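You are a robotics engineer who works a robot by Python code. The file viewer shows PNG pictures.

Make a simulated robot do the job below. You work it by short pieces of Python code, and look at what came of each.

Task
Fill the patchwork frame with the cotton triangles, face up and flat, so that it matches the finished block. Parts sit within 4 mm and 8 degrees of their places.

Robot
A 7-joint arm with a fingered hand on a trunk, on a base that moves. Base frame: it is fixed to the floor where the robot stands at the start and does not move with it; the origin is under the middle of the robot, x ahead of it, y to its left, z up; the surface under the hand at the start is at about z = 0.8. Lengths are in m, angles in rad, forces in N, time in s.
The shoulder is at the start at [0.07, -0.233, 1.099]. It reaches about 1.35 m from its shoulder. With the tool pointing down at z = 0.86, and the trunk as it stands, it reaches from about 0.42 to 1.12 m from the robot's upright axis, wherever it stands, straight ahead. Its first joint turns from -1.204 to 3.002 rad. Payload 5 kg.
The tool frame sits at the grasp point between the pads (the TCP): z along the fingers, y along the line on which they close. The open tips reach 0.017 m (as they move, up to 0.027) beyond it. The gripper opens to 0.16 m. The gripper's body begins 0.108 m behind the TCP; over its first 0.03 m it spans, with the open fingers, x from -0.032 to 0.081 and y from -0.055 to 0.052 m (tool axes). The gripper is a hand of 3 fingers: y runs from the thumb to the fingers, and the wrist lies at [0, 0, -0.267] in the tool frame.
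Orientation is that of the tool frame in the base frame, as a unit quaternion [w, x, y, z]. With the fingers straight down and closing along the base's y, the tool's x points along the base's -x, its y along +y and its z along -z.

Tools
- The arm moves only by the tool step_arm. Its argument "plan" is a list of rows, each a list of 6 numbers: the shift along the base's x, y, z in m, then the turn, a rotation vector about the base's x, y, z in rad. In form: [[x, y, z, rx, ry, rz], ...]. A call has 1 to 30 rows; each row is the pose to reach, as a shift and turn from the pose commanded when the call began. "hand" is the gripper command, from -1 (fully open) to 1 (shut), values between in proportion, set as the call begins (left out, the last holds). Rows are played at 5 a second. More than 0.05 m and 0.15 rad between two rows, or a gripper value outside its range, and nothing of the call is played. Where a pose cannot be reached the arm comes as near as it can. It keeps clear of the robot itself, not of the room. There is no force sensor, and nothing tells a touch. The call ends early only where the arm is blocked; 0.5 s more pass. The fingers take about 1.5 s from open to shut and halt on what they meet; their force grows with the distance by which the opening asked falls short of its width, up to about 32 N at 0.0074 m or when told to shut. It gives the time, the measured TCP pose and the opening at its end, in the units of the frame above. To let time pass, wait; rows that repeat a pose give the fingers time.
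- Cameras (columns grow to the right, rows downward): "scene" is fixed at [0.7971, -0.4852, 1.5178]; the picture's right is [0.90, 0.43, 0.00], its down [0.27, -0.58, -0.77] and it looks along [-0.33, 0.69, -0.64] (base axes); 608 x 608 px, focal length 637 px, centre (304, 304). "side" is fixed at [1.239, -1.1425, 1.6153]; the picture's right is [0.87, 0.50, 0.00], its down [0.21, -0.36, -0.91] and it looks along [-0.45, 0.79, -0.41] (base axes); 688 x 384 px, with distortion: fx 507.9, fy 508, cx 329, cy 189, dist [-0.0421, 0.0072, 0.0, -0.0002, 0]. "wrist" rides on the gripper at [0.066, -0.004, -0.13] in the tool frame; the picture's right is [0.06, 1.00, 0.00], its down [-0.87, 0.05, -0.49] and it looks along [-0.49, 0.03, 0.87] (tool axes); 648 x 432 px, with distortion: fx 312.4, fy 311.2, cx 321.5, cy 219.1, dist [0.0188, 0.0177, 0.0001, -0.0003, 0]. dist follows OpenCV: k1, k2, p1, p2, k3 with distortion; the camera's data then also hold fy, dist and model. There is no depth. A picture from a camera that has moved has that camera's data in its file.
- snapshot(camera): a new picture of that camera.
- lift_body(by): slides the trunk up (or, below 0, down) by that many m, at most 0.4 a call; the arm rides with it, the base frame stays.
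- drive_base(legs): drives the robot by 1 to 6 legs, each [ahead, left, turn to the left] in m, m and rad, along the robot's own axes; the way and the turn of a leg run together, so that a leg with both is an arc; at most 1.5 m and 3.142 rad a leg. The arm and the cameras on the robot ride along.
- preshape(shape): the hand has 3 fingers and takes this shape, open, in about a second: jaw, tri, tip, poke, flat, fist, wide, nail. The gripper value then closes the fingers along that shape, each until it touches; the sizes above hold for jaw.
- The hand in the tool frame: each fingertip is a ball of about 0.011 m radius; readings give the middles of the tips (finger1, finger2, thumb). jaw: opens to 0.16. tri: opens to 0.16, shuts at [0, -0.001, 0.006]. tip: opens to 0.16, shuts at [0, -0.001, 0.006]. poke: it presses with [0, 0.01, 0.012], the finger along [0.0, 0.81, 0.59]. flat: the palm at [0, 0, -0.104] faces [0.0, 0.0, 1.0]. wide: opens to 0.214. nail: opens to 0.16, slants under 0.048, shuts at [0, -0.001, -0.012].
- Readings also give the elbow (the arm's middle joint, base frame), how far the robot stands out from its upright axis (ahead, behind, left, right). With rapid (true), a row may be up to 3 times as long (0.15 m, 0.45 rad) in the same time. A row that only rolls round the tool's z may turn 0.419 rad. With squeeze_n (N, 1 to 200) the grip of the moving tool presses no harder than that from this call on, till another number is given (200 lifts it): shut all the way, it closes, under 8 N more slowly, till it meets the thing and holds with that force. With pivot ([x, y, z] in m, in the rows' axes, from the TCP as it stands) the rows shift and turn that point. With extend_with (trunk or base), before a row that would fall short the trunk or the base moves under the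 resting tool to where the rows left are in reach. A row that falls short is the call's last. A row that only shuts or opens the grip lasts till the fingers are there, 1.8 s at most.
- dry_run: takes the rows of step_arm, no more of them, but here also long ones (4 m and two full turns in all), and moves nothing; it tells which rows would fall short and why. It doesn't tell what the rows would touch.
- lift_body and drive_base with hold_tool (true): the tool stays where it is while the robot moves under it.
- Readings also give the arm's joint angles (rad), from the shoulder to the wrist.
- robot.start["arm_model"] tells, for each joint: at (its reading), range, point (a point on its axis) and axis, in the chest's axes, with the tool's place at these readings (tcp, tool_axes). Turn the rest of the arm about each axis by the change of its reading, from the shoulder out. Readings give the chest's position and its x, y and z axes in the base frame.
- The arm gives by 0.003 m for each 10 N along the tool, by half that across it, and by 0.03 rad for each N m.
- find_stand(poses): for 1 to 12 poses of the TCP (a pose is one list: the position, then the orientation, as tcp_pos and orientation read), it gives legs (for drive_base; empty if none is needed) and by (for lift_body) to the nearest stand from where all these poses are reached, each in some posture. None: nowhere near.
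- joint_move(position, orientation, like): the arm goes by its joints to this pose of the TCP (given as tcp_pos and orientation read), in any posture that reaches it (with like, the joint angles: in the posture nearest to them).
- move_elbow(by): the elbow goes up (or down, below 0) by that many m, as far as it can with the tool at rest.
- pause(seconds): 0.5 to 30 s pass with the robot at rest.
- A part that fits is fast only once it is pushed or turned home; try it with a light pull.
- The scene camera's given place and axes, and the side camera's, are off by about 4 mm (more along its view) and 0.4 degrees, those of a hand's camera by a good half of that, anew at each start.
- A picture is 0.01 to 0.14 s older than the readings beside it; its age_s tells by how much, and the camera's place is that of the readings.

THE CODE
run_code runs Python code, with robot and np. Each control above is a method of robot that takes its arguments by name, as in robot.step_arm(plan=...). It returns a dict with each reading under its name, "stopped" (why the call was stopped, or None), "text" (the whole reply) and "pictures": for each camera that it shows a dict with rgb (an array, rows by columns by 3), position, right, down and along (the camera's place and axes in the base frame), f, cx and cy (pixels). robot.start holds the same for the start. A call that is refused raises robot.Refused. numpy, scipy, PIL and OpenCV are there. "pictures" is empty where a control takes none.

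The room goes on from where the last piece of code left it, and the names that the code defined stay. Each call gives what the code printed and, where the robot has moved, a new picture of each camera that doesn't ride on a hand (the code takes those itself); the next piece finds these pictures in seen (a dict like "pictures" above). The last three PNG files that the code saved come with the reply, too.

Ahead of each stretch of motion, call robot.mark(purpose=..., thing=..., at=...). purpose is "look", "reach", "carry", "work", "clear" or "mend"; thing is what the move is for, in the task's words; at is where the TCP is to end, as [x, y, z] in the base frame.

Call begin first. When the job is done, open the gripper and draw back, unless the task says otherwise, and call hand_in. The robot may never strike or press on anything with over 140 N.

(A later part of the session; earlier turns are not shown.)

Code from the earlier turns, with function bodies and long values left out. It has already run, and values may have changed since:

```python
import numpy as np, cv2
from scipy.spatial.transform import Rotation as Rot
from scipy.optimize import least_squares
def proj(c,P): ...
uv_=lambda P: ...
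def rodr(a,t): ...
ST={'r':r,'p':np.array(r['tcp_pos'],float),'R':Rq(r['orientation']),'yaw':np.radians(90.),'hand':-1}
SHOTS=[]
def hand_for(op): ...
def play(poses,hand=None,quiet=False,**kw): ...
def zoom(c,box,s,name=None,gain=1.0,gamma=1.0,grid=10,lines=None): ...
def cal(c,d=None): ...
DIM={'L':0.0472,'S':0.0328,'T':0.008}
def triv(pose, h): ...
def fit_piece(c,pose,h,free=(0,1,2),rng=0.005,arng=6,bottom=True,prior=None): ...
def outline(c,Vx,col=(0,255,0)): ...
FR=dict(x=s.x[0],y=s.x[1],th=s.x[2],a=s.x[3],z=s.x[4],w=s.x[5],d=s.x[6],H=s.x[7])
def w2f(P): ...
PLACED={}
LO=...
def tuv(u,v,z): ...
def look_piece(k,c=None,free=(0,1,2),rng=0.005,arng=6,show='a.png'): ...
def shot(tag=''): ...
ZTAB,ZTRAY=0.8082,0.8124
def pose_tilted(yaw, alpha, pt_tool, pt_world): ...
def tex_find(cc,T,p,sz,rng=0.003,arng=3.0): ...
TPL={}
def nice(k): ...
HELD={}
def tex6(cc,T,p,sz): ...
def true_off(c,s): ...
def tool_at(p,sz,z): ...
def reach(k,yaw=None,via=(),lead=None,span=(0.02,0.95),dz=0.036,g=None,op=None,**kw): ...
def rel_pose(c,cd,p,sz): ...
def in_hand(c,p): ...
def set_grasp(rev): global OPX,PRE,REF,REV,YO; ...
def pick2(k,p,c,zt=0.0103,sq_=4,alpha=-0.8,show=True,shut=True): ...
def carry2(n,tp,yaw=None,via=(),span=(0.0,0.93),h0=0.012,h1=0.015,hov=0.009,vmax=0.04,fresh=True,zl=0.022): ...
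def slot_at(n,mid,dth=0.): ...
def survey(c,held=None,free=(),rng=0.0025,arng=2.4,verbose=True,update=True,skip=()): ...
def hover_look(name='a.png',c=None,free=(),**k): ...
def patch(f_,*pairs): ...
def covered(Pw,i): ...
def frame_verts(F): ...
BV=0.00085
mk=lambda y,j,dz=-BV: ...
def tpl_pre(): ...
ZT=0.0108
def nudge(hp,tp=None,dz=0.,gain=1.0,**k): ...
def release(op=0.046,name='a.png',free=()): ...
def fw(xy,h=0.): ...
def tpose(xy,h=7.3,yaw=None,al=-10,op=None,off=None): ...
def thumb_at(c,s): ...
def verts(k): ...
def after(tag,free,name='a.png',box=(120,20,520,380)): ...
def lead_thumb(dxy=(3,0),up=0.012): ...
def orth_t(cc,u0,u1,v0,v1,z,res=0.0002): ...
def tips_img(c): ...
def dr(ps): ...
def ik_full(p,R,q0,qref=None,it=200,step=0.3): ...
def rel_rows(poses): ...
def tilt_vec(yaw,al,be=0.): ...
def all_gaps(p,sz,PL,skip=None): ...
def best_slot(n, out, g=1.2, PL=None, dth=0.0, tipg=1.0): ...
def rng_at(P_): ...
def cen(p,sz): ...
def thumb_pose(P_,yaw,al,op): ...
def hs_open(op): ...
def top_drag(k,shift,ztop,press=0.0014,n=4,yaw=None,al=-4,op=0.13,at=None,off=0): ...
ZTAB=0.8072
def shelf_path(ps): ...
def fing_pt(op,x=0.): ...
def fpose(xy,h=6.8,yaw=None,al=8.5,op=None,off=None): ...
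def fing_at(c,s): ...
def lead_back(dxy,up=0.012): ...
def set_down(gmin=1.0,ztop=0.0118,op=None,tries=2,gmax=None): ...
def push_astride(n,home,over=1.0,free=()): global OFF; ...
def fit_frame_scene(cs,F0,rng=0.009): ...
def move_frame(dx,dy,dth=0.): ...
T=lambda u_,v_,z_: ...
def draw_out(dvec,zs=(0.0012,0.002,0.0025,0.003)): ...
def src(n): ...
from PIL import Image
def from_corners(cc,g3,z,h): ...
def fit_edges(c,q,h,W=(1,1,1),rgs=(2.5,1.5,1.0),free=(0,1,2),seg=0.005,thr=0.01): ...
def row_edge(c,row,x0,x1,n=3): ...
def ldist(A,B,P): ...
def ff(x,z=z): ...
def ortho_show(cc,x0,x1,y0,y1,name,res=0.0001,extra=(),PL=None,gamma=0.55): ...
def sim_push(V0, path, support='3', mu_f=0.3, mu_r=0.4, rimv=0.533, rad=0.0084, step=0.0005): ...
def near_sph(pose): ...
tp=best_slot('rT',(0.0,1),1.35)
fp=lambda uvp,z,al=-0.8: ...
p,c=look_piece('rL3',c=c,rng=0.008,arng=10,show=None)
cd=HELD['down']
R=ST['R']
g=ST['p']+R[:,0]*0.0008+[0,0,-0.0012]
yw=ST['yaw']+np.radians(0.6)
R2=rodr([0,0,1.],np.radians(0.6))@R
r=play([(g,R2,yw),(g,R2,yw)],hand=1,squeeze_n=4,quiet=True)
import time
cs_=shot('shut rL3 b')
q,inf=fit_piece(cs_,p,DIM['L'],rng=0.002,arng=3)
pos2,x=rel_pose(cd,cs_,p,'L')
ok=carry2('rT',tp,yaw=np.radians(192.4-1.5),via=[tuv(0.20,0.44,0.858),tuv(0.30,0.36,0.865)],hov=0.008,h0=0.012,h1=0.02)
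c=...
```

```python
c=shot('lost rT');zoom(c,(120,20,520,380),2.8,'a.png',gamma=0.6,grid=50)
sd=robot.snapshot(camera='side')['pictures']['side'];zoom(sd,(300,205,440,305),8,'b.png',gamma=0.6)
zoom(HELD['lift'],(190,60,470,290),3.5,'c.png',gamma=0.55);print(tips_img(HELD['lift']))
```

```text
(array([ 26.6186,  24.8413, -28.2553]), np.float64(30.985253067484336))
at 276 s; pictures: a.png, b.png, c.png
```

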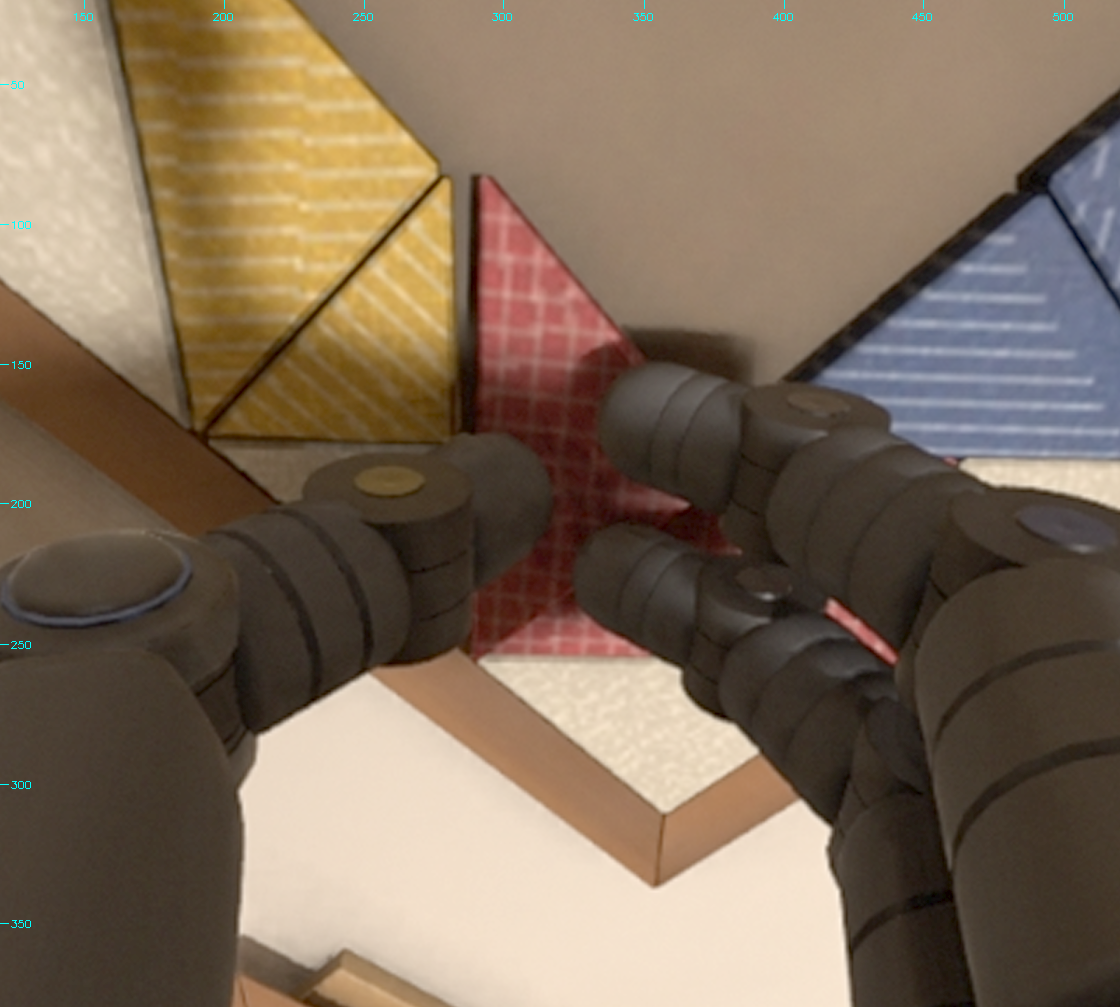

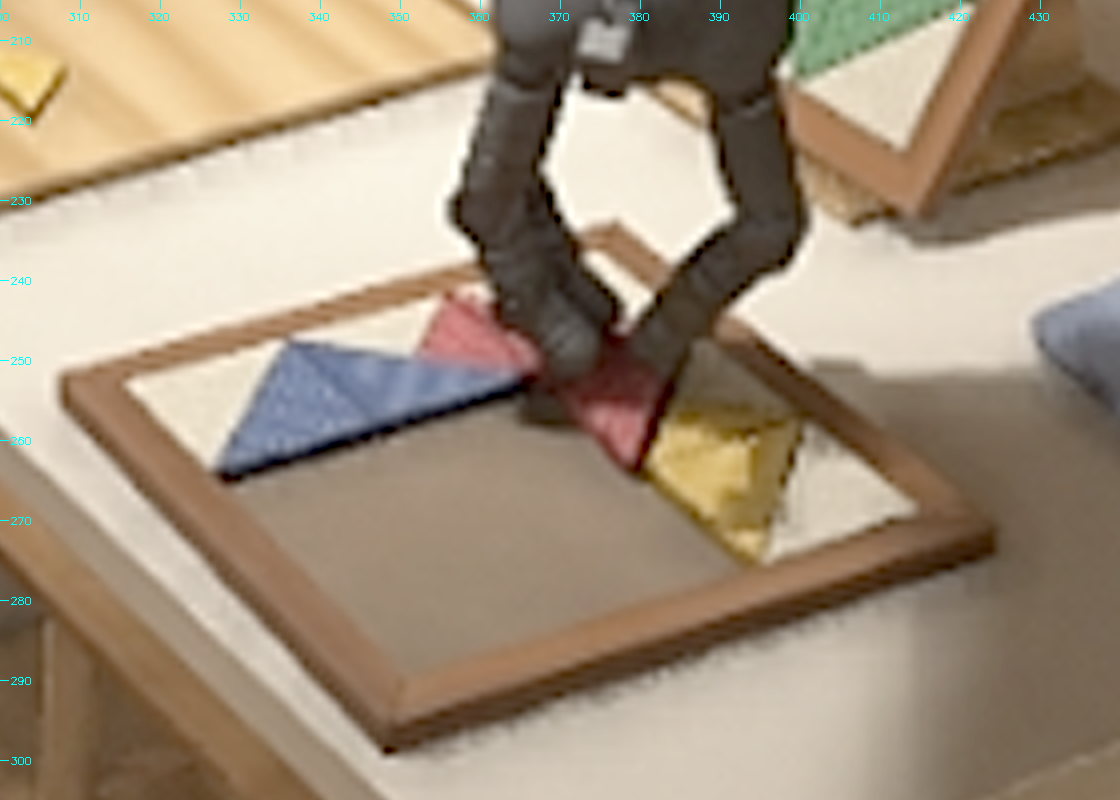

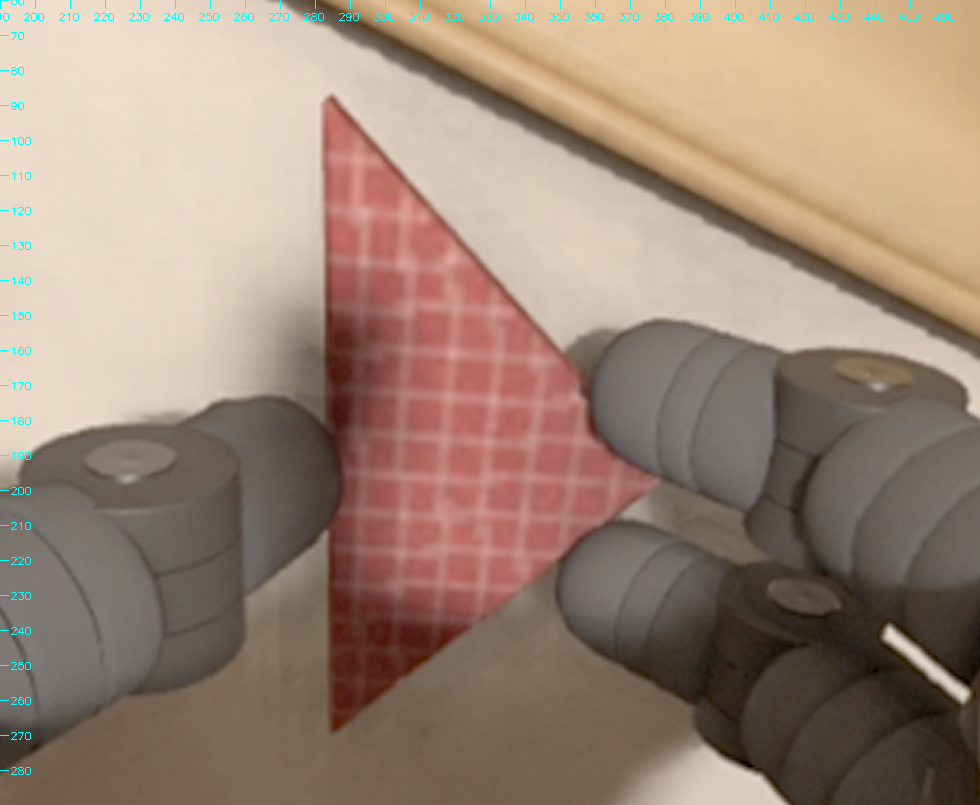

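```python
TPL['rT']=HELD.get('T') if 'T' in HELD else tpl_pre()
s=survey(c,held=(slot_at('rT',w2f(tp[:2])*1e3+[-3,-3]),'L'),update=False);cc=s['cs'][0]
q0=slot_at('rT',w2f(tp[:2])*1e3+[-2,-2]);q0[3]=FR['z']+0.003
q,n_=tex_find(cc,TPL['rT'],q0,'L',0.006,4);q6,n6,zs=tex6(cc,TPL['rT'],q,'L');q6,n6,zs=tex6(cc,TPL['rT'],q6,'L')
print(n_,n6,zs,np.round(w2f(triv(q6,DIM['L'])[0])*1e3,1).tolist(),np.degrees(q6[4:]))
zoom(c,(250,60,430,280),5,'a.png',gamma=0.5,grid=50,lines=[outline(cc,triv(q6,DIM['L'])[0])] if False else [(proj(cc,triv(q6,DIM['L'])[0][[0,1,2,0]]),(0,255,0))])
for i,x in enumerate(SHOTS):
    if x['tag'].split(' ')[0] in ('shut','lift','hover','lost','drawn') or 'slip' in x['tag']:
        if i>0 and x['tag']==SHOTS[i-1]['tag']: continue
        t_=tips_img(x);print(i,x['tag'],x['opening'],np.round(t_[0],1),round(t_[1],1))
```

```text
view [0.9 0.7 0.2] [-0.5 -0.6  3.4] rms 0.71 seen 7 | yT moved(0.3,-0.5,-0.4°) v0.94 n0.77
0.5610917806625366 0.5620825 [3. 3. 3.] [[-42.0, 33.5], [26.3, 38.1], [-46.6, 101.8]] [0.0313 0.007 ]
15 shut rL2 0.0328 [ 20.8  29.5 -29.5] 31.7
16 lift rL2 0.0042 [  9.2  16.  -17.3] 6.9
18 shut rL2 b 0.0325 [ 22.4  25.2 -30.8] 31.6
20 lift rL2 b 0.0297 [ 21.8  25.7 -29. ] 29.8
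21 hover rTL 0.0001 [ 4.4  5.6 -9.3] -8.6
29 hover rTL 0.031 [ 27.3  26.2 -28.7] 32.5
37 shut cL3 0.0289 [ 23.7  24.  -25.4] 26.2
41 lift 0.0308 [ 25.3  26.5 -26. ] 28.8
48 shut bL2 0.0432 [ 31.4  30.4 -34.9] 42.8
49 lift 0.0429 [ 30.7  31.2 -34.4] 42.3
50 lost blue 0.0138 [ 16.1  18.3 -15.9] 10.1
58 shut cS3 0.0293 [ 23.2  23.9 -27.6] 28.1
59 lift 0.0291 [ 23.2  24.3 -27.6] 28.4
60 hover cLf 0.0288 [ 23.4  24.3 -26.1] 27.0
71 shut rS1 0.0272 [ 23.7  23.9 -27.6] 28.4
72 lift 0.0278 [ 23.2  23.5 -27. ] 27.4
73 hover rLf 0.0277 [ 23.7  23.5 -27.9] 28.5
82 shut bL1 0.0434 [ 30.4  31.7 -34.5] 42.5
83 lift 0.043 [ 30.   30.4 -34.4] 41.6
84 hover bL 0.043 [ 31.   30.5 -34.5] 42.2
95 shut cL4 0.0427 [ 31.9  31.7 -34.1] 42.9
96 lift 0.0428 [ 31.9  31.4 -33.2] 41.9
97 hover cTR 0.0428 [ 32.   33.  -33.3] 42.8
104 shut yL2 0.0326 [ 25.6  25.3 -30.4] 32.9
105 lift 0.0316 [ 25.3  25.4 -30. ] 32.3
106 hover yTR 0.0311 [ 25.1  26.2 -28.4] 31.1
115 shut cS2 0.0166 [ 19.3  19.8 -21. ] 17.6
116 drawn 0.0162 [ 19.1  19.9 -20.2] 16.7
117 lift 0.0162 [ 19.   19.6 -20.3] 16.6
118 hover cT 0.0158 [ 18.6  20.3 -21.2] 17.6
125 shut yS1 0.028 [ 24.7  26.7 -27.3] 30.0
126 lift 0.0282 [ 24.5  27.7 -27.2] 30.3
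127 hover yT 0.0283 [ 25.1  25.6 -26.8] 29.2
134 shut rL3 0.0308 [ 26.5  23.6 -29.3] 31.3
135 lift 0.0249 [ 20.4  20.  -21.8] 19.0
136 after slip 0.0249 [ 19.7  16.2 -25.7] 20.6
140 shut rL3 b 0.0327 [ 27.7  23.9 -29.5] 32.3
142 lift 0.0315 [ 26.6  24.8 -28.3] 31.0
143 lost rT 0.0242 [ 24.2  16.3 -25.5] 22.7
at 276 s; pictures: a.png
```

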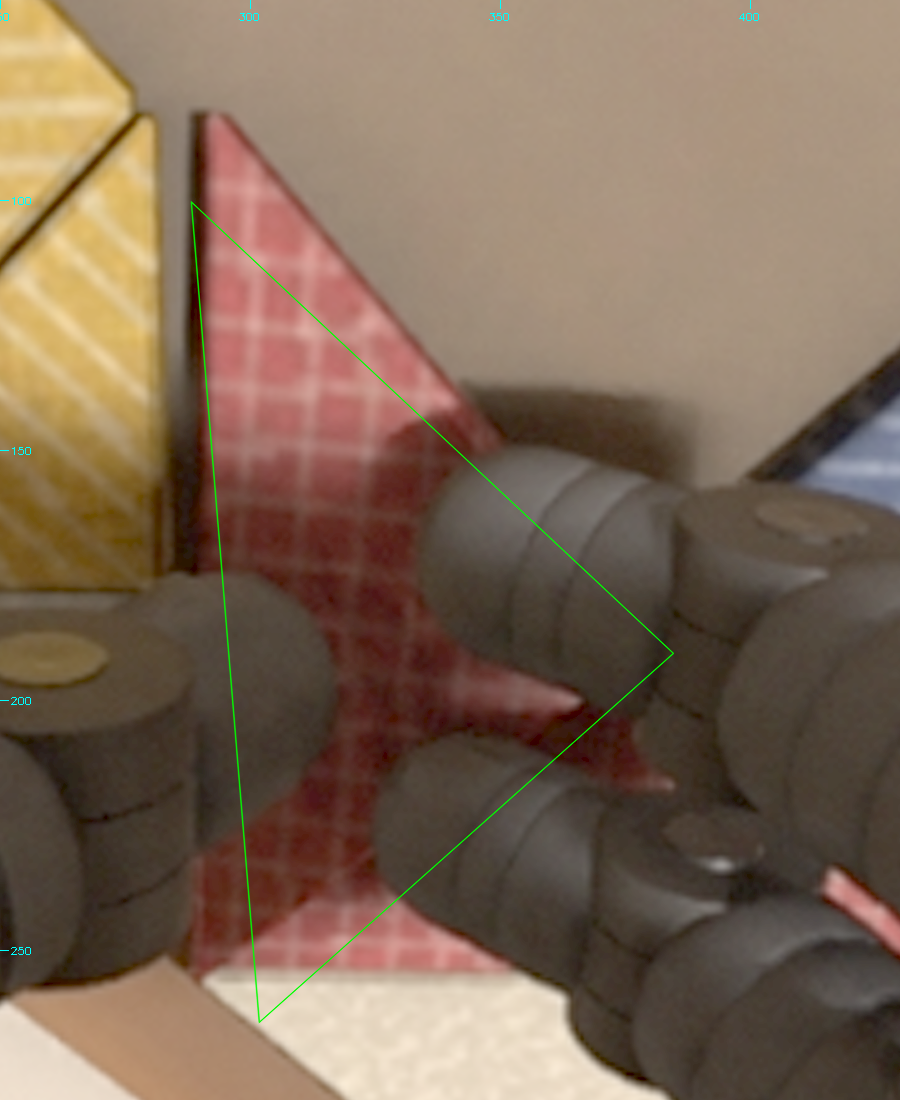

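```python
zoom(c,(270,70,400,275),6,'b.png',gain=1.6,gamma=0.5,grid=10)
cl=c
hy=[(row_edge(c,r_,288,296)[0],r_) for r_ in range(90,150,6)];print(np.round(hy,1).tolist())
lg=[(row_edge(c,r_,int(x0),int(x0)+10,1)[0],r_) for r_,x0 in [(r_,296+(r_-83)*0.84-5) for r_ in range(88,136,5)]];print(np.round(lg,1).tolist())
print(c['rgb'][120,283:297].tolist())
```

```text
[[289.7, 90.0], [291.2, 96.0], [289.4, 102.0], [291.3, 108.0], [291.0, 114.0], [290.9, 120.0], [290.9, 126.0], [291.1, 132.0], [291.3, 138.0], [291.5, 144.0]]
[[300.1, 88.0], [301.8, 93.0], [305.9, 98.0], [310.0, 103.0], [314.2, 108.0], [318.5, 113.0], [322.6, 118.0], [326.8, 123.0], [330.8, 128.0], [335.3, 133.0]]
[[78, 56, 31], [79, 62, 45], [77, 63, 50], [75, 62, 51], [40, 30, 23], [12, 5, 1], [11, 0, 0], [25, 1, 0], [61, 16, 13], [102, 35, 32], [133, 49, 45], [151, 54, 51], [160, 55, 52], [163, 56, 54]]
at 276 s; pictures: b.png
```

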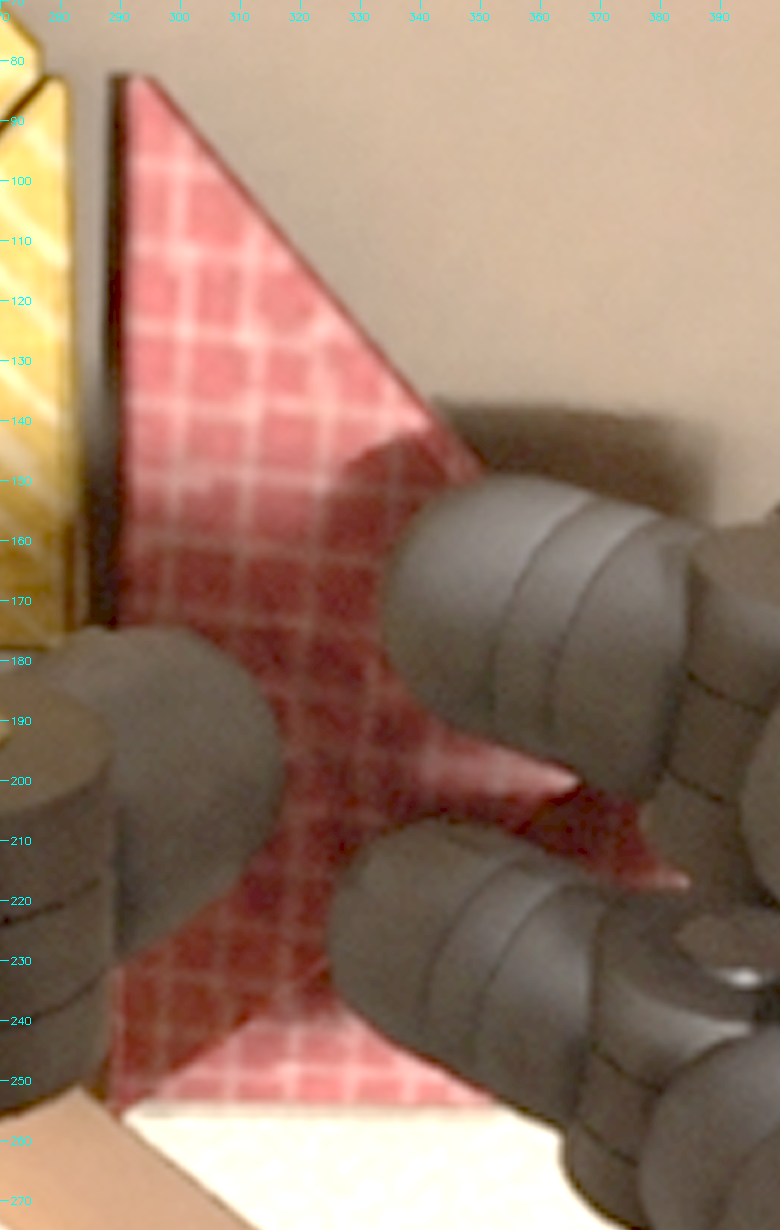

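```python
hy2=[(290.6,90),(290.6,108),(290.5,126),(290.3,144),(288.6,238),(288.4,250)];lg2=lg[1:];ll=[(297,251),(305,245),(312,239.5),(358,206.5)]
def ldist(cc,A,B,P):
    a,b=proj(cc,A),proj(cc,B);d=(b-a)/np.linalg.norm(b-a);return (np.array(P)-a)@np.array([d[1],-d[0]])
def mkq(x): return slot_at('rT',w2f(tp[:2])*1e3+x[:2],x[2])+np.array([0,0,0,x[3]*1e-3,x[4]*0.02,x[5]*0.02])
for hl in (0,4.5,9):
    def ff(x):
        Vx,nz=triv(mkq(x),DIM['L']);zz=(Vx[:,2]-FR['z'])*1e3
        return np.r_[ldist(cc,Vx[0],Vx[1],lg2),ldist(cc,Vx[1],Vx[2],hy2),0.5*ldist(cc,Vx[2],Vx[0],ll),(zz-[hl,0,hl]+0.85)/0.7]
    s_=least_squares(ff,np.zeros(6));q=mkq(s_.x);Vx=triv(q,DIM['L'])[0];print(hl,round(s_.cost,2),np.round(w2f(Vx)*1e3,1).tolist(),np.round((Vx[:,2]-FR['z'])*1e3,1))
    qq=q.copy();qq[3]+=BV;q6,n6,zs=tex6(cc,TPL['rT'],qq,'L');print('   tex',round(n6,2),zs,np.round(w2f(triv(q6,DIM['L'])[0])*1e3,1).tolist())
print(verts('rTL'),verts('cT'),verts('yT'),verts('rLf'),verts('bL'))
zoom(c,(250,60,430,280),5,'a.png',gamma=0.5,grid=50,lines=[(proj(cc,triv(q6,DIM['L'])[0][[0,1,2,0]]),(0,255,0))])
```

```text
0 13.63 [[-38.0, 33.8], [30.4, 31.9], [-36.0, 102.3]] [-0.4 -1.   0.2]
   tex 0.0 [ 0.5 -0.1  1. ] [[-38.0, 33.8], [30.4, 31.9], [-36.0, 102.3]]
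4.5 3.56 [[-37.5, 33.5], [30.8, 31.6], [-35.6, 101.9]] [ 3.9 -0.8  4.1]
   tex 0.0 [4.7 0.  5. ] [[-37.5, 33.5], [30.8, 31.6], [-35.6, 101.9]]
9 0.41 [[-36.7, 33.0], [31.1, 31.5], [-35.1, 101.5]] [ 8.2 -0.8  8.1]
   tex 0.0 [9.1 0.  8.9] [[-36.7, 33.0], [31.1, 31.5], [-35.1, 101.5]]
[[-36.3, 35.8], [-36.4, 104.2], [-104.7, 35.7]] [[-0.4, 71.1], [33.7, 105.0], [-34.3, 105.2]] [[0.1, 71.3], [33.7, 37.0], [34.5, 105.0]] [[-70.0, 0.3], [-36.1, 34.4], [-104.1, 34.1]] [[-37.6, -35.7], [-37.7, 32.7], [-106.1, -35.8]]
at 276 s; pictures: a.png
```

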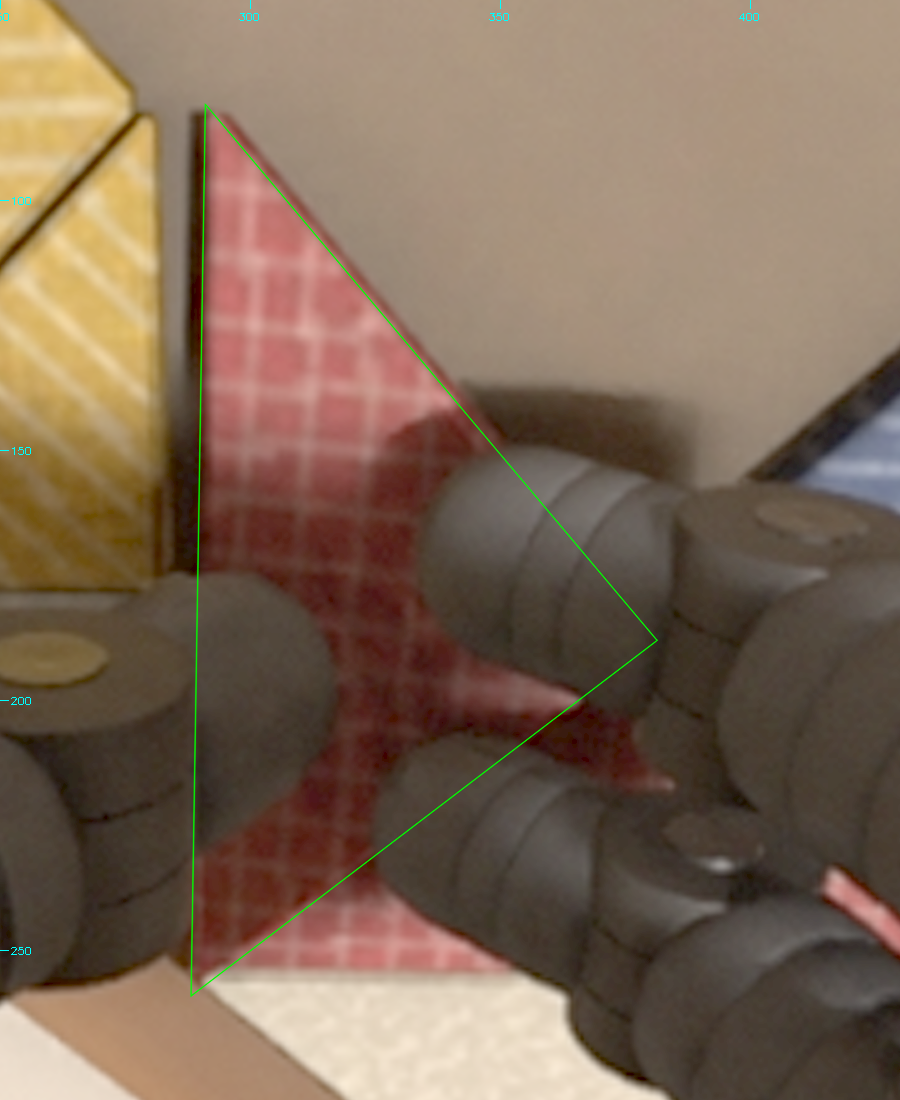

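```python
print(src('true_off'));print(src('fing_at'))
OFF=true_off(c,s)*0.8;print(OFF)
op=0.036;ST['op']=op
def f1pose(xy,h,xs=0.0142,al=9.2,yaw=None,op=None): return pose_tilted(ST['yaw'] if yaw is None else yaw,np.radians(al),fing_pt(ST['op'] if op is None else op,xs),fw(xy,h)-OFF)
xe=-36.1;yc=59
ps=[f1pose((xe-12,yc-12),27,al=3),f1pose((xe-13,yc),23,al=7),f1pose((xe-12.5,yc),17),f1pose((xe-11,yc),15.2),f1pose((xe-8.0,yc),15.2),f1pose((xe-8.5+3.6,yc),15.2)]
print([np.round(w2f(q_[0][:2])*1e3).tolist() for q_ in ps],np.round(w2f(ST['p'][:2])*1e3),[round(q_[0][2],4) for q_ in ps],ST['p'])
robot.mark(purpose='mend',thing='large red triangle: push it off its neighbour into its place',at=[float(x) for x in ps[-1][0]])
r=play(ps,hand=hand_for(op),squeeze_n=10)
c=shot('pushed rT');s=survey(c,update=False);print(fing_at(c,s),true_off(c,s))
zoom(c,(120,0,520,360),2.8,'a.png',gamma=0.55,grid=50)
```

```text
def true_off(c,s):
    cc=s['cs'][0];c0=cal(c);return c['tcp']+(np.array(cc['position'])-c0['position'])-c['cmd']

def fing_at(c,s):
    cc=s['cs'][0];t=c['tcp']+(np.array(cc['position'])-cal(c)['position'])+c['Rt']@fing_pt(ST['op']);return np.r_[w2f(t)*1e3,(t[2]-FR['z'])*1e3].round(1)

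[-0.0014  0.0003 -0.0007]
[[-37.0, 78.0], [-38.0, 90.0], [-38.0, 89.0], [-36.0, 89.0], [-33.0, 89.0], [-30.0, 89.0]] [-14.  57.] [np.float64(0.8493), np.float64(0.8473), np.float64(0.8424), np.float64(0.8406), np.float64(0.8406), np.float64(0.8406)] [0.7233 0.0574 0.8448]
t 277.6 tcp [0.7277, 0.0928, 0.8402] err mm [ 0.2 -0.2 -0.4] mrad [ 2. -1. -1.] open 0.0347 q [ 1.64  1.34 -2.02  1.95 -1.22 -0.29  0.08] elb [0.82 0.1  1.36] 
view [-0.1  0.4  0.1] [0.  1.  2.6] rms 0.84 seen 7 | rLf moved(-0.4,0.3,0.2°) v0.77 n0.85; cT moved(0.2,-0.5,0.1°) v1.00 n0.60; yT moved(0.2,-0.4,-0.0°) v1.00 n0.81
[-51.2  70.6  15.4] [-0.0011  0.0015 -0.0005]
at 278 s; pictures: scene, side, a.png
```

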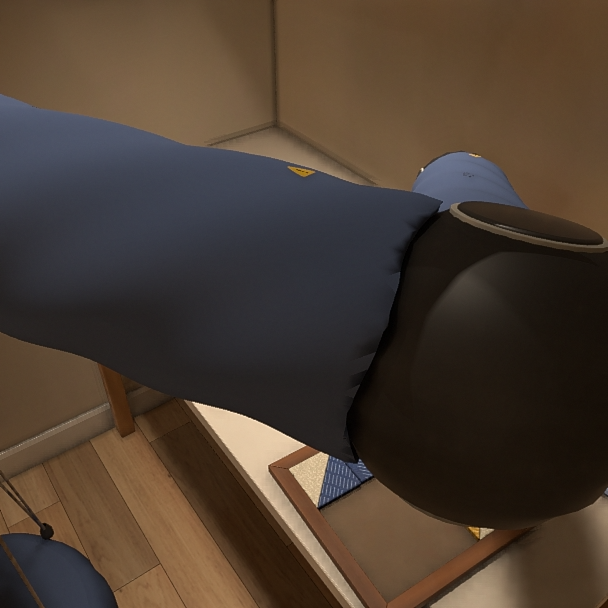

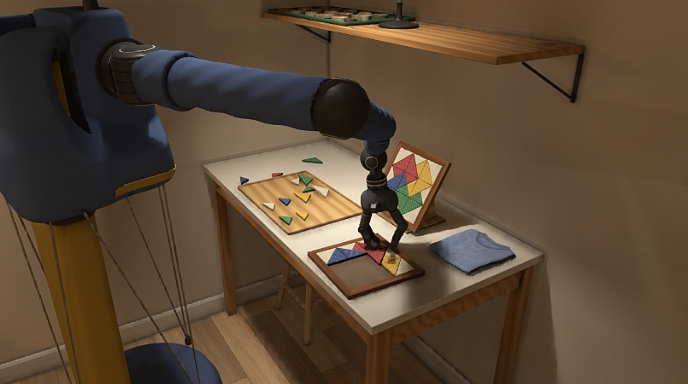

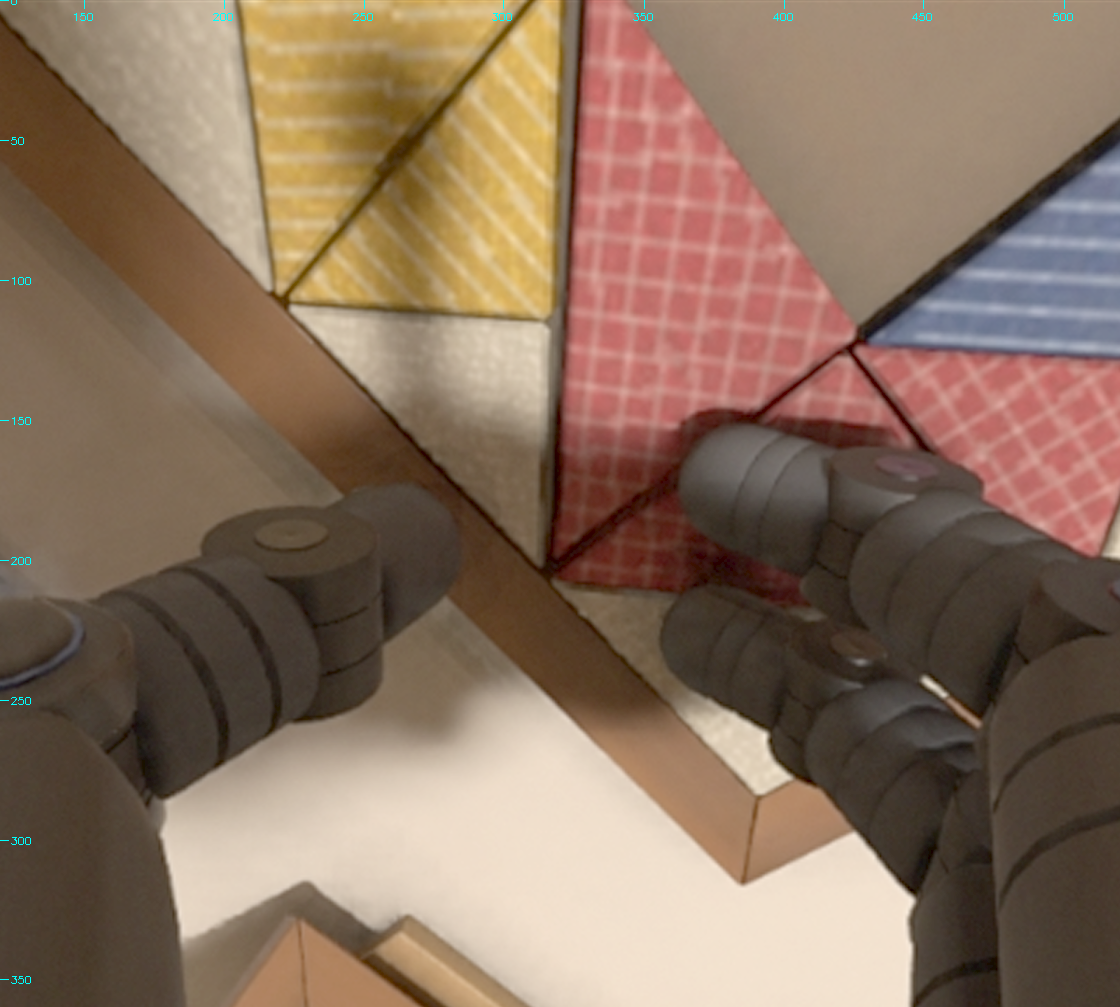

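```python
PLACED['rT']=slot_at('rT',(-35.6+34.6,33.6+33.8),-0.8)
s=survey(c,free=('rT',));q6,n6,zs=tex6(s['cs'][0],TPL['rT'],PLACED['rT'],'L');print(n6,zs,verts('rT'))
ortho_show(s['cs'][0],-0.06,0.06,0.02,0.115,'a.png',res=0.00012)
# latest views of the tray pieces
for x in SHOTS[-24:]: print(x['tag'],end='; ')
cx=[x for x in SHOTS if x['tag']=='pre yS1'][-1]
Image.fromarray(orth_t(cal(cx),0.05,0.22,0.22,0.52,ZTRAY,0.0003)).save('b.png')
```

```text
view [-0.1  0.4  0.1] [0.  1.  2.6] rms 0.84 seen 8 | rLf moved(-0.4,0.3,0.2°) v0.77 n0.85; cT moved(0.2,-0.5,0.1°) v1.00 n0.60; yT moved(0.2,-0.4,-0.0°) v1.00 n0.81; *rT moved(0.5,-1.3,-0.6°) v0.99 n0.81
   rT off nominal [-0.3 -3.4] -1.4° {'rTL': 1.0, 'rLf': 2.06, 'bL': 3.14, 'cT': 2.46, 'yT': 3.98}
0.81421447 [-0.5 -0.3 -1. ] [[-35.4, 32.6], [33.0, 30.9], [-33.7, 101.0]]
push cT; pre yS1; near yS1; down yS1; shut yS1; lift; hover yT; hover yT; rel yT; pre rL3; pre rL3; near rL3; down rL3; shut rL3; lift; after slip; by rL3; slid rL3; down rL3; shut rL3 b; shut rL3 b; lift; lost rT; pushed rT;
at 278 s; pictures: a.png, b.png
```

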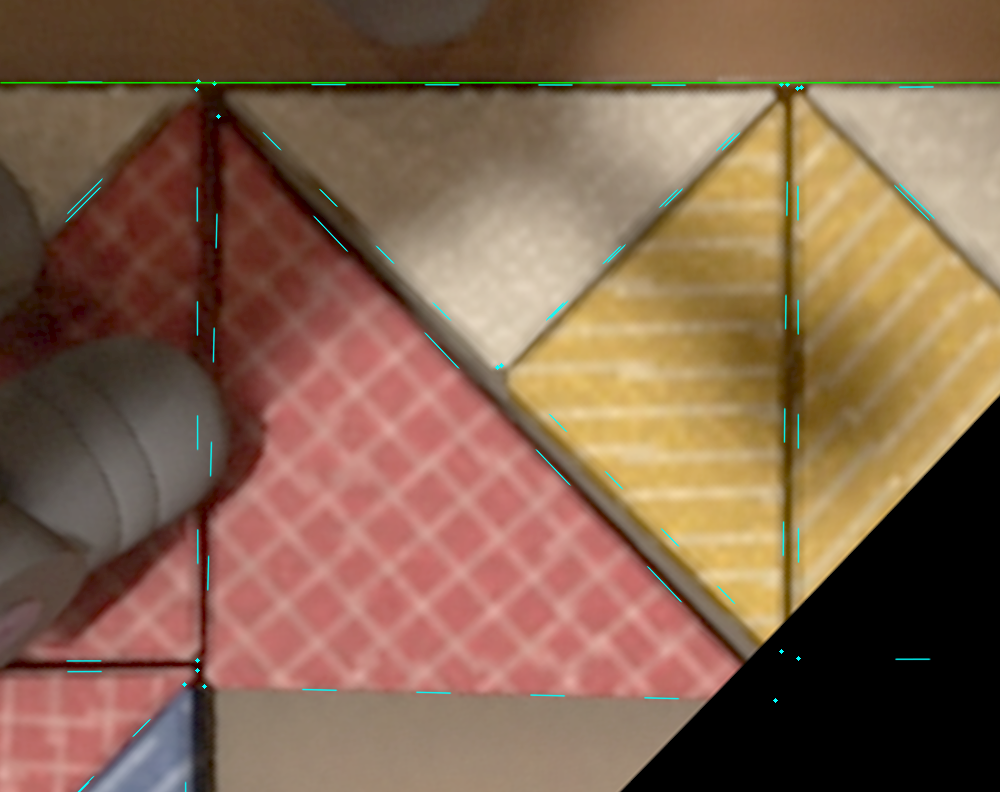

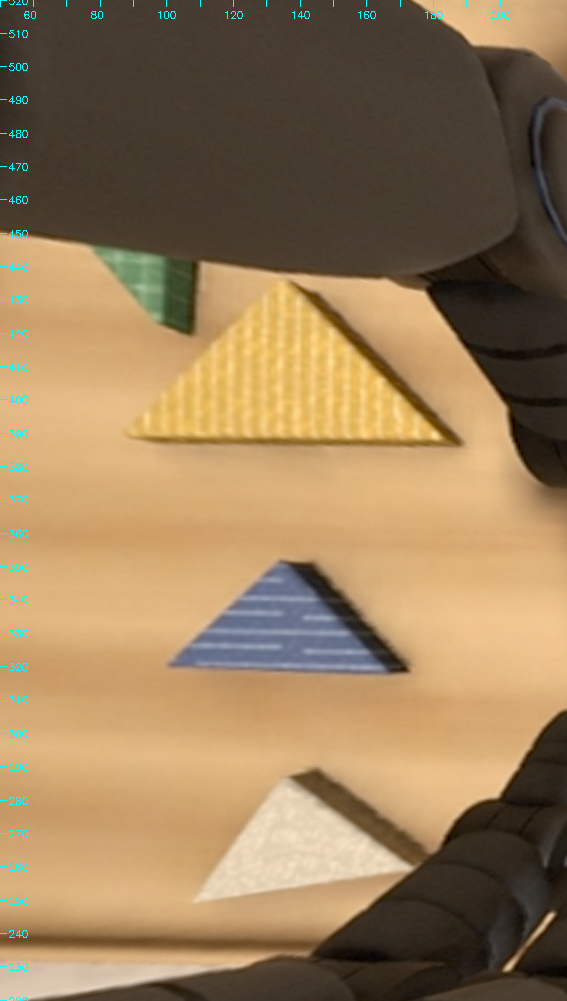

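```python
OFF=0.5*(OFF+true_off(c,s)*0.8);xs=-0.0158
ps=[f1pose((-26,45),18,xs),f1pose((-10,22),15,xs),f1pose((-8,20),8.5,xs),f1pose((-8,22),6.8,xs),f1pose((-8,26.5),6.8,xs),f1pose((-8,29.3),6.8,xs)]
ps[0]=(0.5*(ST['p']+ps[1][0])+[0,0,0.002],ps[1][1],ps[1][2])
print([np.round(w2f(q_[0][:2])*1e3).tolist() for q_ in ps],[round(float(q_[0][2]),4) for q_ in ps])
robot.mark(purpose='work',thing='large red triangle: push it home',at=[float(x) for x in ps[-1][0]])
r=play(ps)
PLACED['rT'][:2]+=(fw((0,4.5))-fw((0,0)))[:2];PLACED['rT'][2]+=np.radians(1)
c,s=after('push rT',('rT',))
```

```text
[[-4.0, 60.0], [22.0, 30.0], [24.0, 28.0], [24.0, 30.0], [24.0, 34.0], [24.0, 37.0]] [0.8424, 0.8402, 0.8337, 0.832, 0.832, 0.832]
t 279.1 tcp [0.7452, 0.02, 0.8317] err mm [ 0.5 -0.3 -0.3] mrad [ 2. -1. -1.] open 0.0347 q [ 1.6   1.48 -2.    2.   -1.2  -0.33 -0.01] elb [0.85 0.02 1.35] 
view [-1.  -0.4 -0.7] [ 0.8 -0.3  2.5] rms 1.02 seen 8 | cTL moved(0.3,-0.4,-0.1°) v0.91 n0.93; cT moved(0.8,0.2,0.2°) v0.90 n0.40; yT moved(1.5,1.4,0.2°) v0.62 n0.87; *rT moved(-0.1,1.3,1.5°) v0.83 n0.74
   rT off nominal [-0.2  2.2] 1.1° {'rimT': 0.6, 'cTL': 1.64, 'rTL': 0.8, 'yTR': 2.84, 'cT': -0.33, 'yT': -0.66}
thumb [44.2 57.5 17.8] fingers [ 2.9 18.5  7.3] off [-0.8  1.2  0. ] [[14.2, 27.7, 5.3], [-15.4, 29.6, 7.2], [0.1, -29.6, 5.4]] t 279.1
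   rT [[-34.3, 37.2], [34.1, 38.5], [-35.6, 105.6]]
at 279 s; pictures: scene, side, a.png
```

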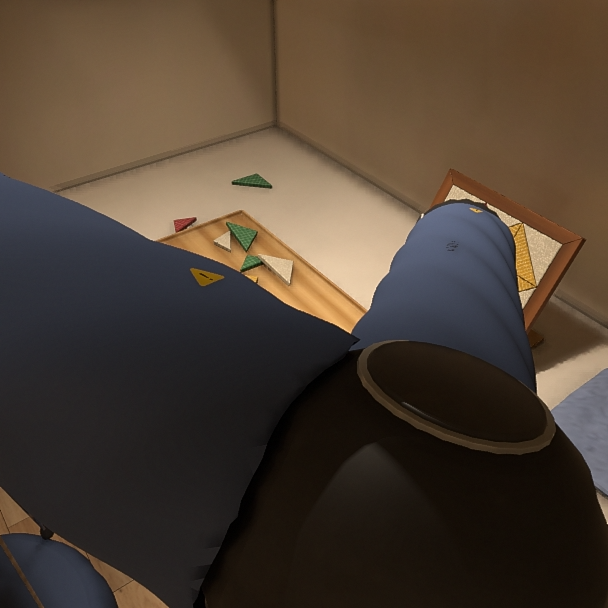

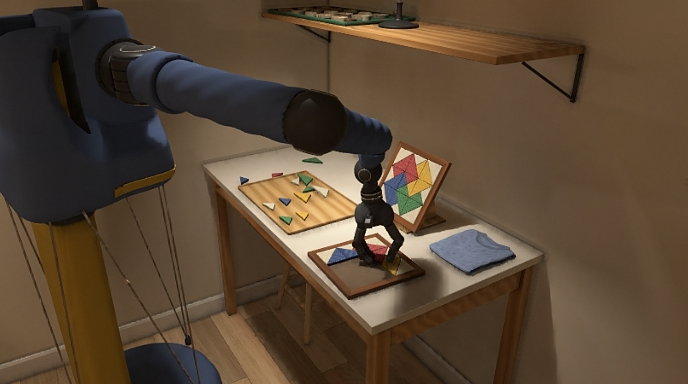

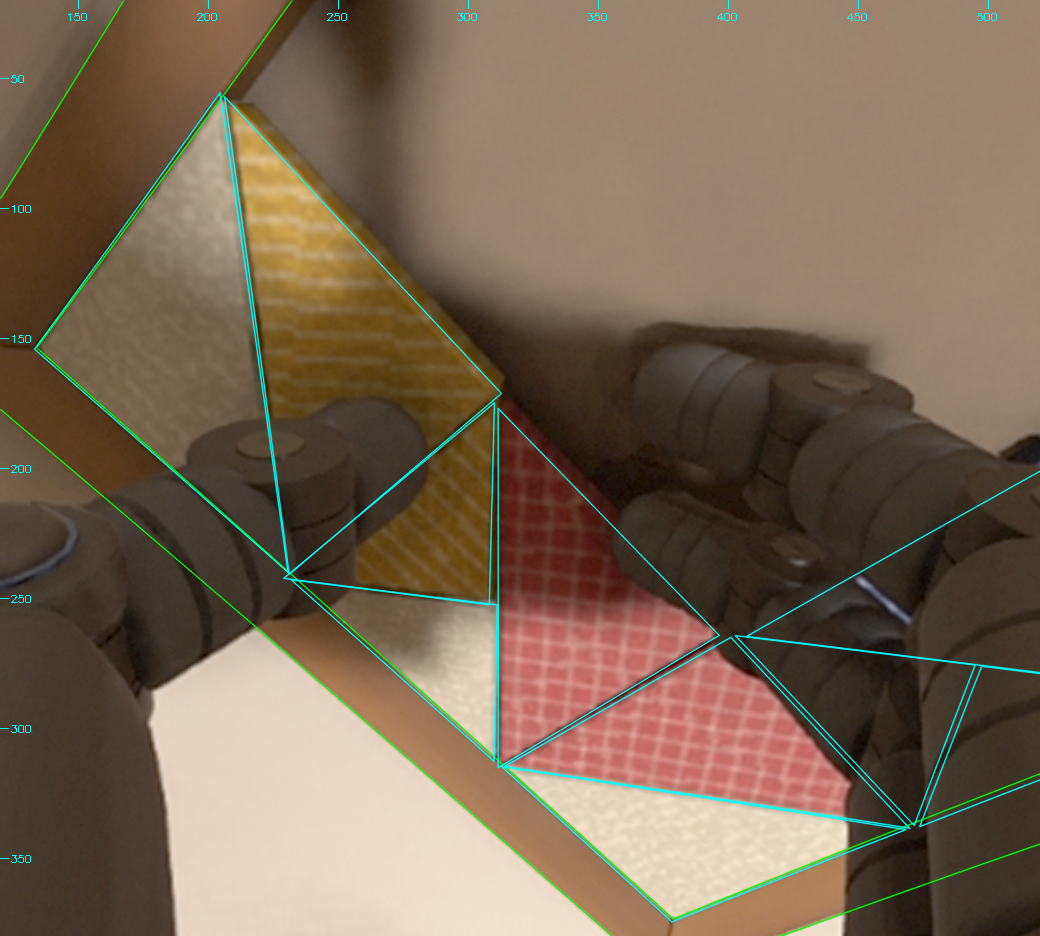

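```python
s=survey(c,free=('rT','yT','cT'));print(verts('yT'),verts('cT'))
set_grasp(True)
ok=reach('cS1',lead=lead_back((0,-3)),h0=0.03)
if ok:
    p,c=look_piece('cS1')
    Image.fromarray(orth_t(cal(c),0.08,0.20,0.215,0.335,ZTRAY,0.00013)).save('b.png')
    print(np.round([uv_(x)[:2] for x in triv(p,DIM['S'])[0]],4))
```

```text
view [-0.8 -0.5 -0.8] [0.  0.2 2.4] rms 0.57 seen 8 | *cT moved(0.7,0.1,0.1°) v0.90 n0.40; *yT moved(1.1,1.0,0.3°) v0.60 n0.87; *rT moved(0.1,-0.0,0.0°) v0.86 n0.74
   rT off nominal [-0.1  2.2] 1.1° {'rimT': 0.62, 'cTL': 1.61, 'rTL': 0.81, 'yTR': 2.79, 'cT': 0.2, 'yT': 0.84}
   yT off nominal [1.2 2.3] -0.3° {'rimT': -0.03, 'cTR': 1.56, 'yTR': -0.13, 'cT': -0.27, 'rT': 0.84}
   cT off nominal [0.7 0.4] 0.1° {'rimT': 0.07, 'cTR': 3.97, 'yTR': 2.64, 'yT': -0.27, 'rT': 0.2}
[[1.8, 72.5], [35.6, 38.3], [35.9, 106.3]] [[0.7, 71.0], [34.7, 105.1], [-33.3, 105.0]]
yaw 191 -> 251
rows 17 block/wall clear [0.155, 0.43] z [0.835 0.844 0.851 0.863 0.853 0.848] zmax 0.863 shelf 0.094
t 283.0 tcp [0.2469, 0.1751, 0.8494] err mm [-0.9  0.5  1. ] mrad [ 4. -1. -1.] open 0.0358 q [ 1.61  0.59 -2.02  2.26 -1.21 -0.25  0.08] elb [0.52 0.37 1.36] 
shelf 0.075
cS1 [0.2431 0.1588 70.6 deg z 0.8124 tilt 0.0 0.0] -> [0.2425 0.1591 70.9 deg z 0.8124 tilt 0.0 0.0] [5, 8, 5] 0.27 [-0.15, -0.12, -0.17]
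[[0.1342 0.2879]
 [0.1058 0.2491]
 [0.173  0.2595]]
at 283 s; pictures: scene, side, a.png, b.png
```

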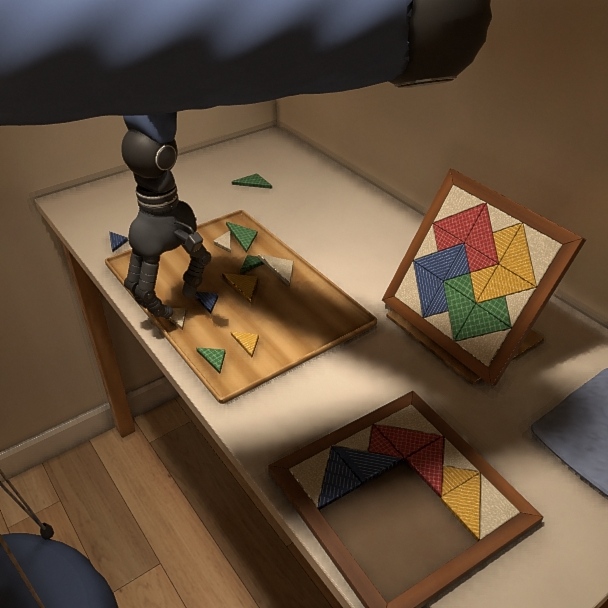

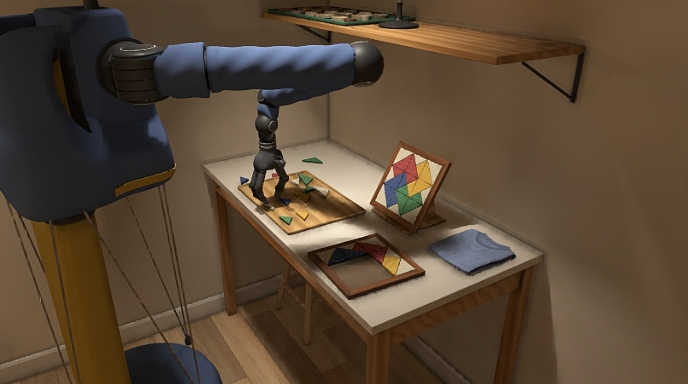

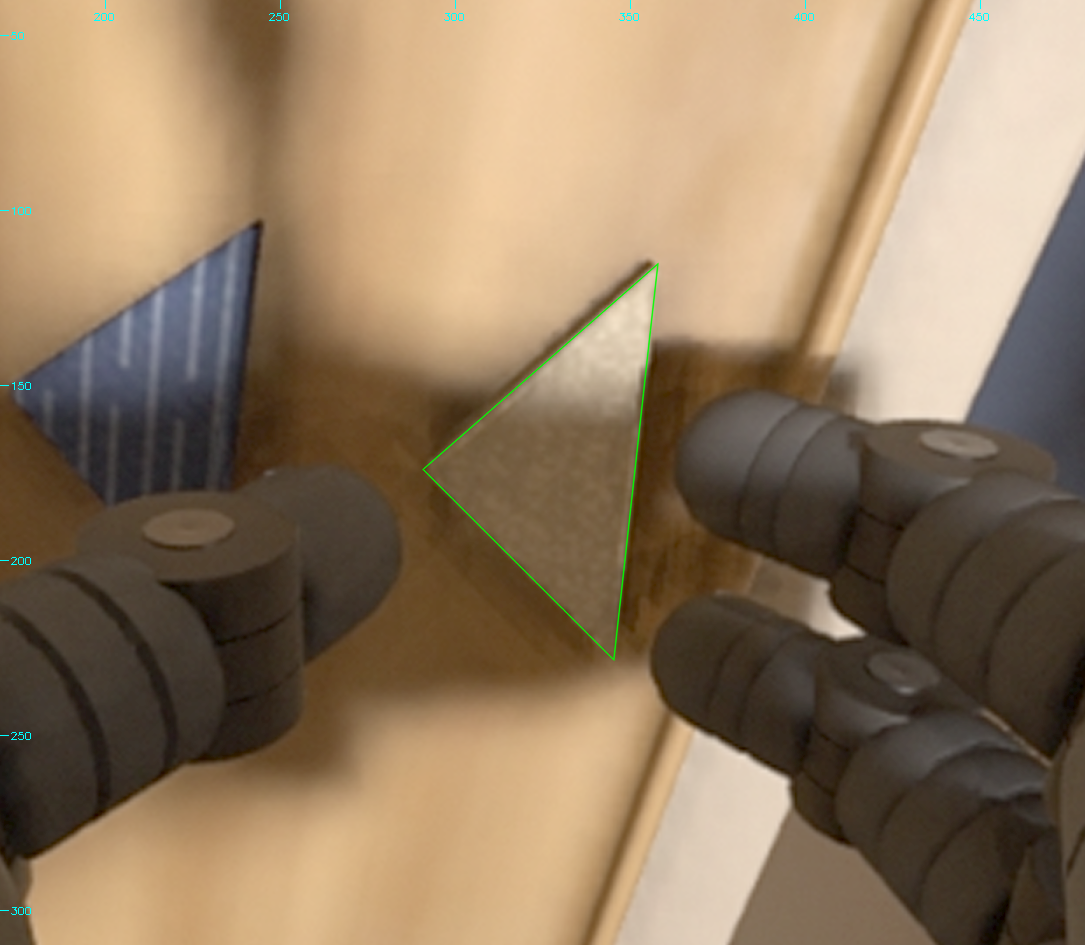

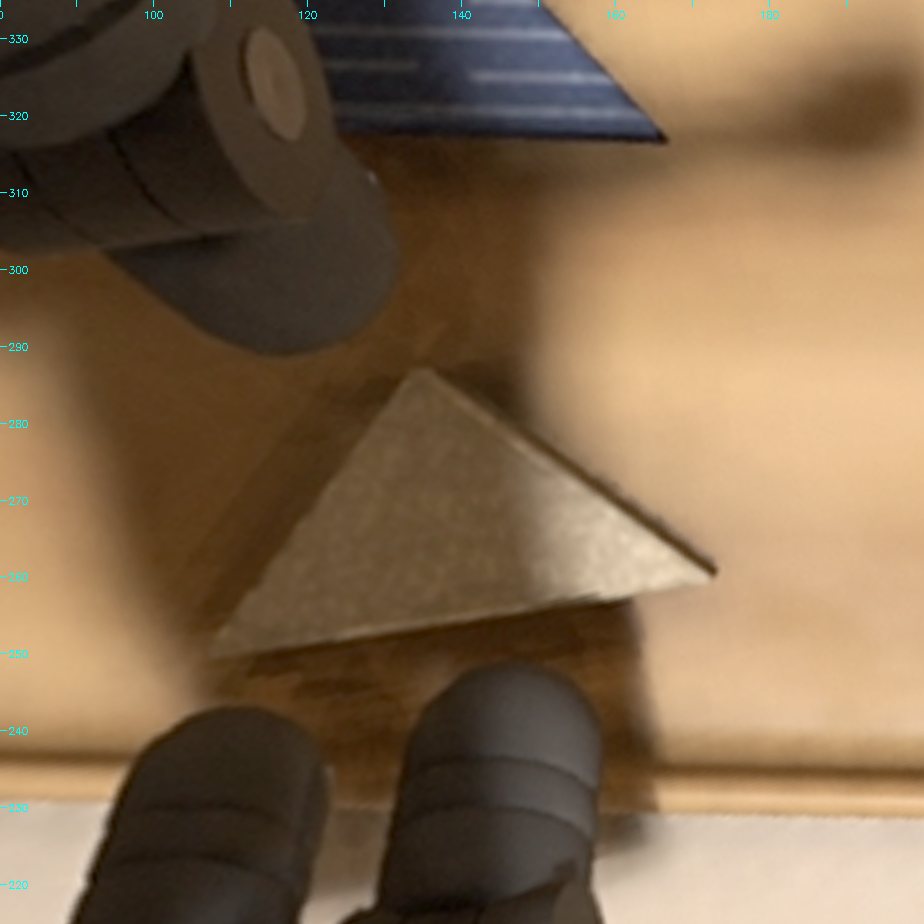

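```python
patch(pick2,("show=True,shut=True):","show=True,shut=True,slant=None):"),
 ("    play([(p1+e-ez*0.6,Rn,yw),(p1+e-ez*0.2,Rn,yw),(p1+e,Rn,yw)],","    Y=Rg[:,1];play([(p1+e-ez*0.6,Rn,yw),(p1+e-ez*0.2,Rn,yw),(p1+e,Rn,yw)] if slant is None else [(p1+e-ez*0.75+Y*slant[0]*0.7,Rn,yw),(p1+e-ez*0.6+Y*slant[0],Rn,yw),(p1+e-ez*0.55+Y*(slant[1]*0.75+slant[0]*0.25),Rn,yw),(p1+e-ez*0.35+Y*slant[1],Rn,yw),(p1+e+Y*slant[1],Rn,yw)],"))
r=pick2('cS1',p,c,slant=(-0.0016,-0.004),shut=False)
```

```text
near: to go [ 2.   0.7 -4.1] z bias -0.6 off [-2.9 -0.8  0. ]
down: in tool [-0.6 17.5 12.8] give 2.91 op 0.0326 [[14.8, 26.8, 6.3], [-15.0, 27.9, 7.1], [0.8, -27.7, 4.5]] cmd z over top 9.7
at 285 s; pictures: scene, side, a.png
```

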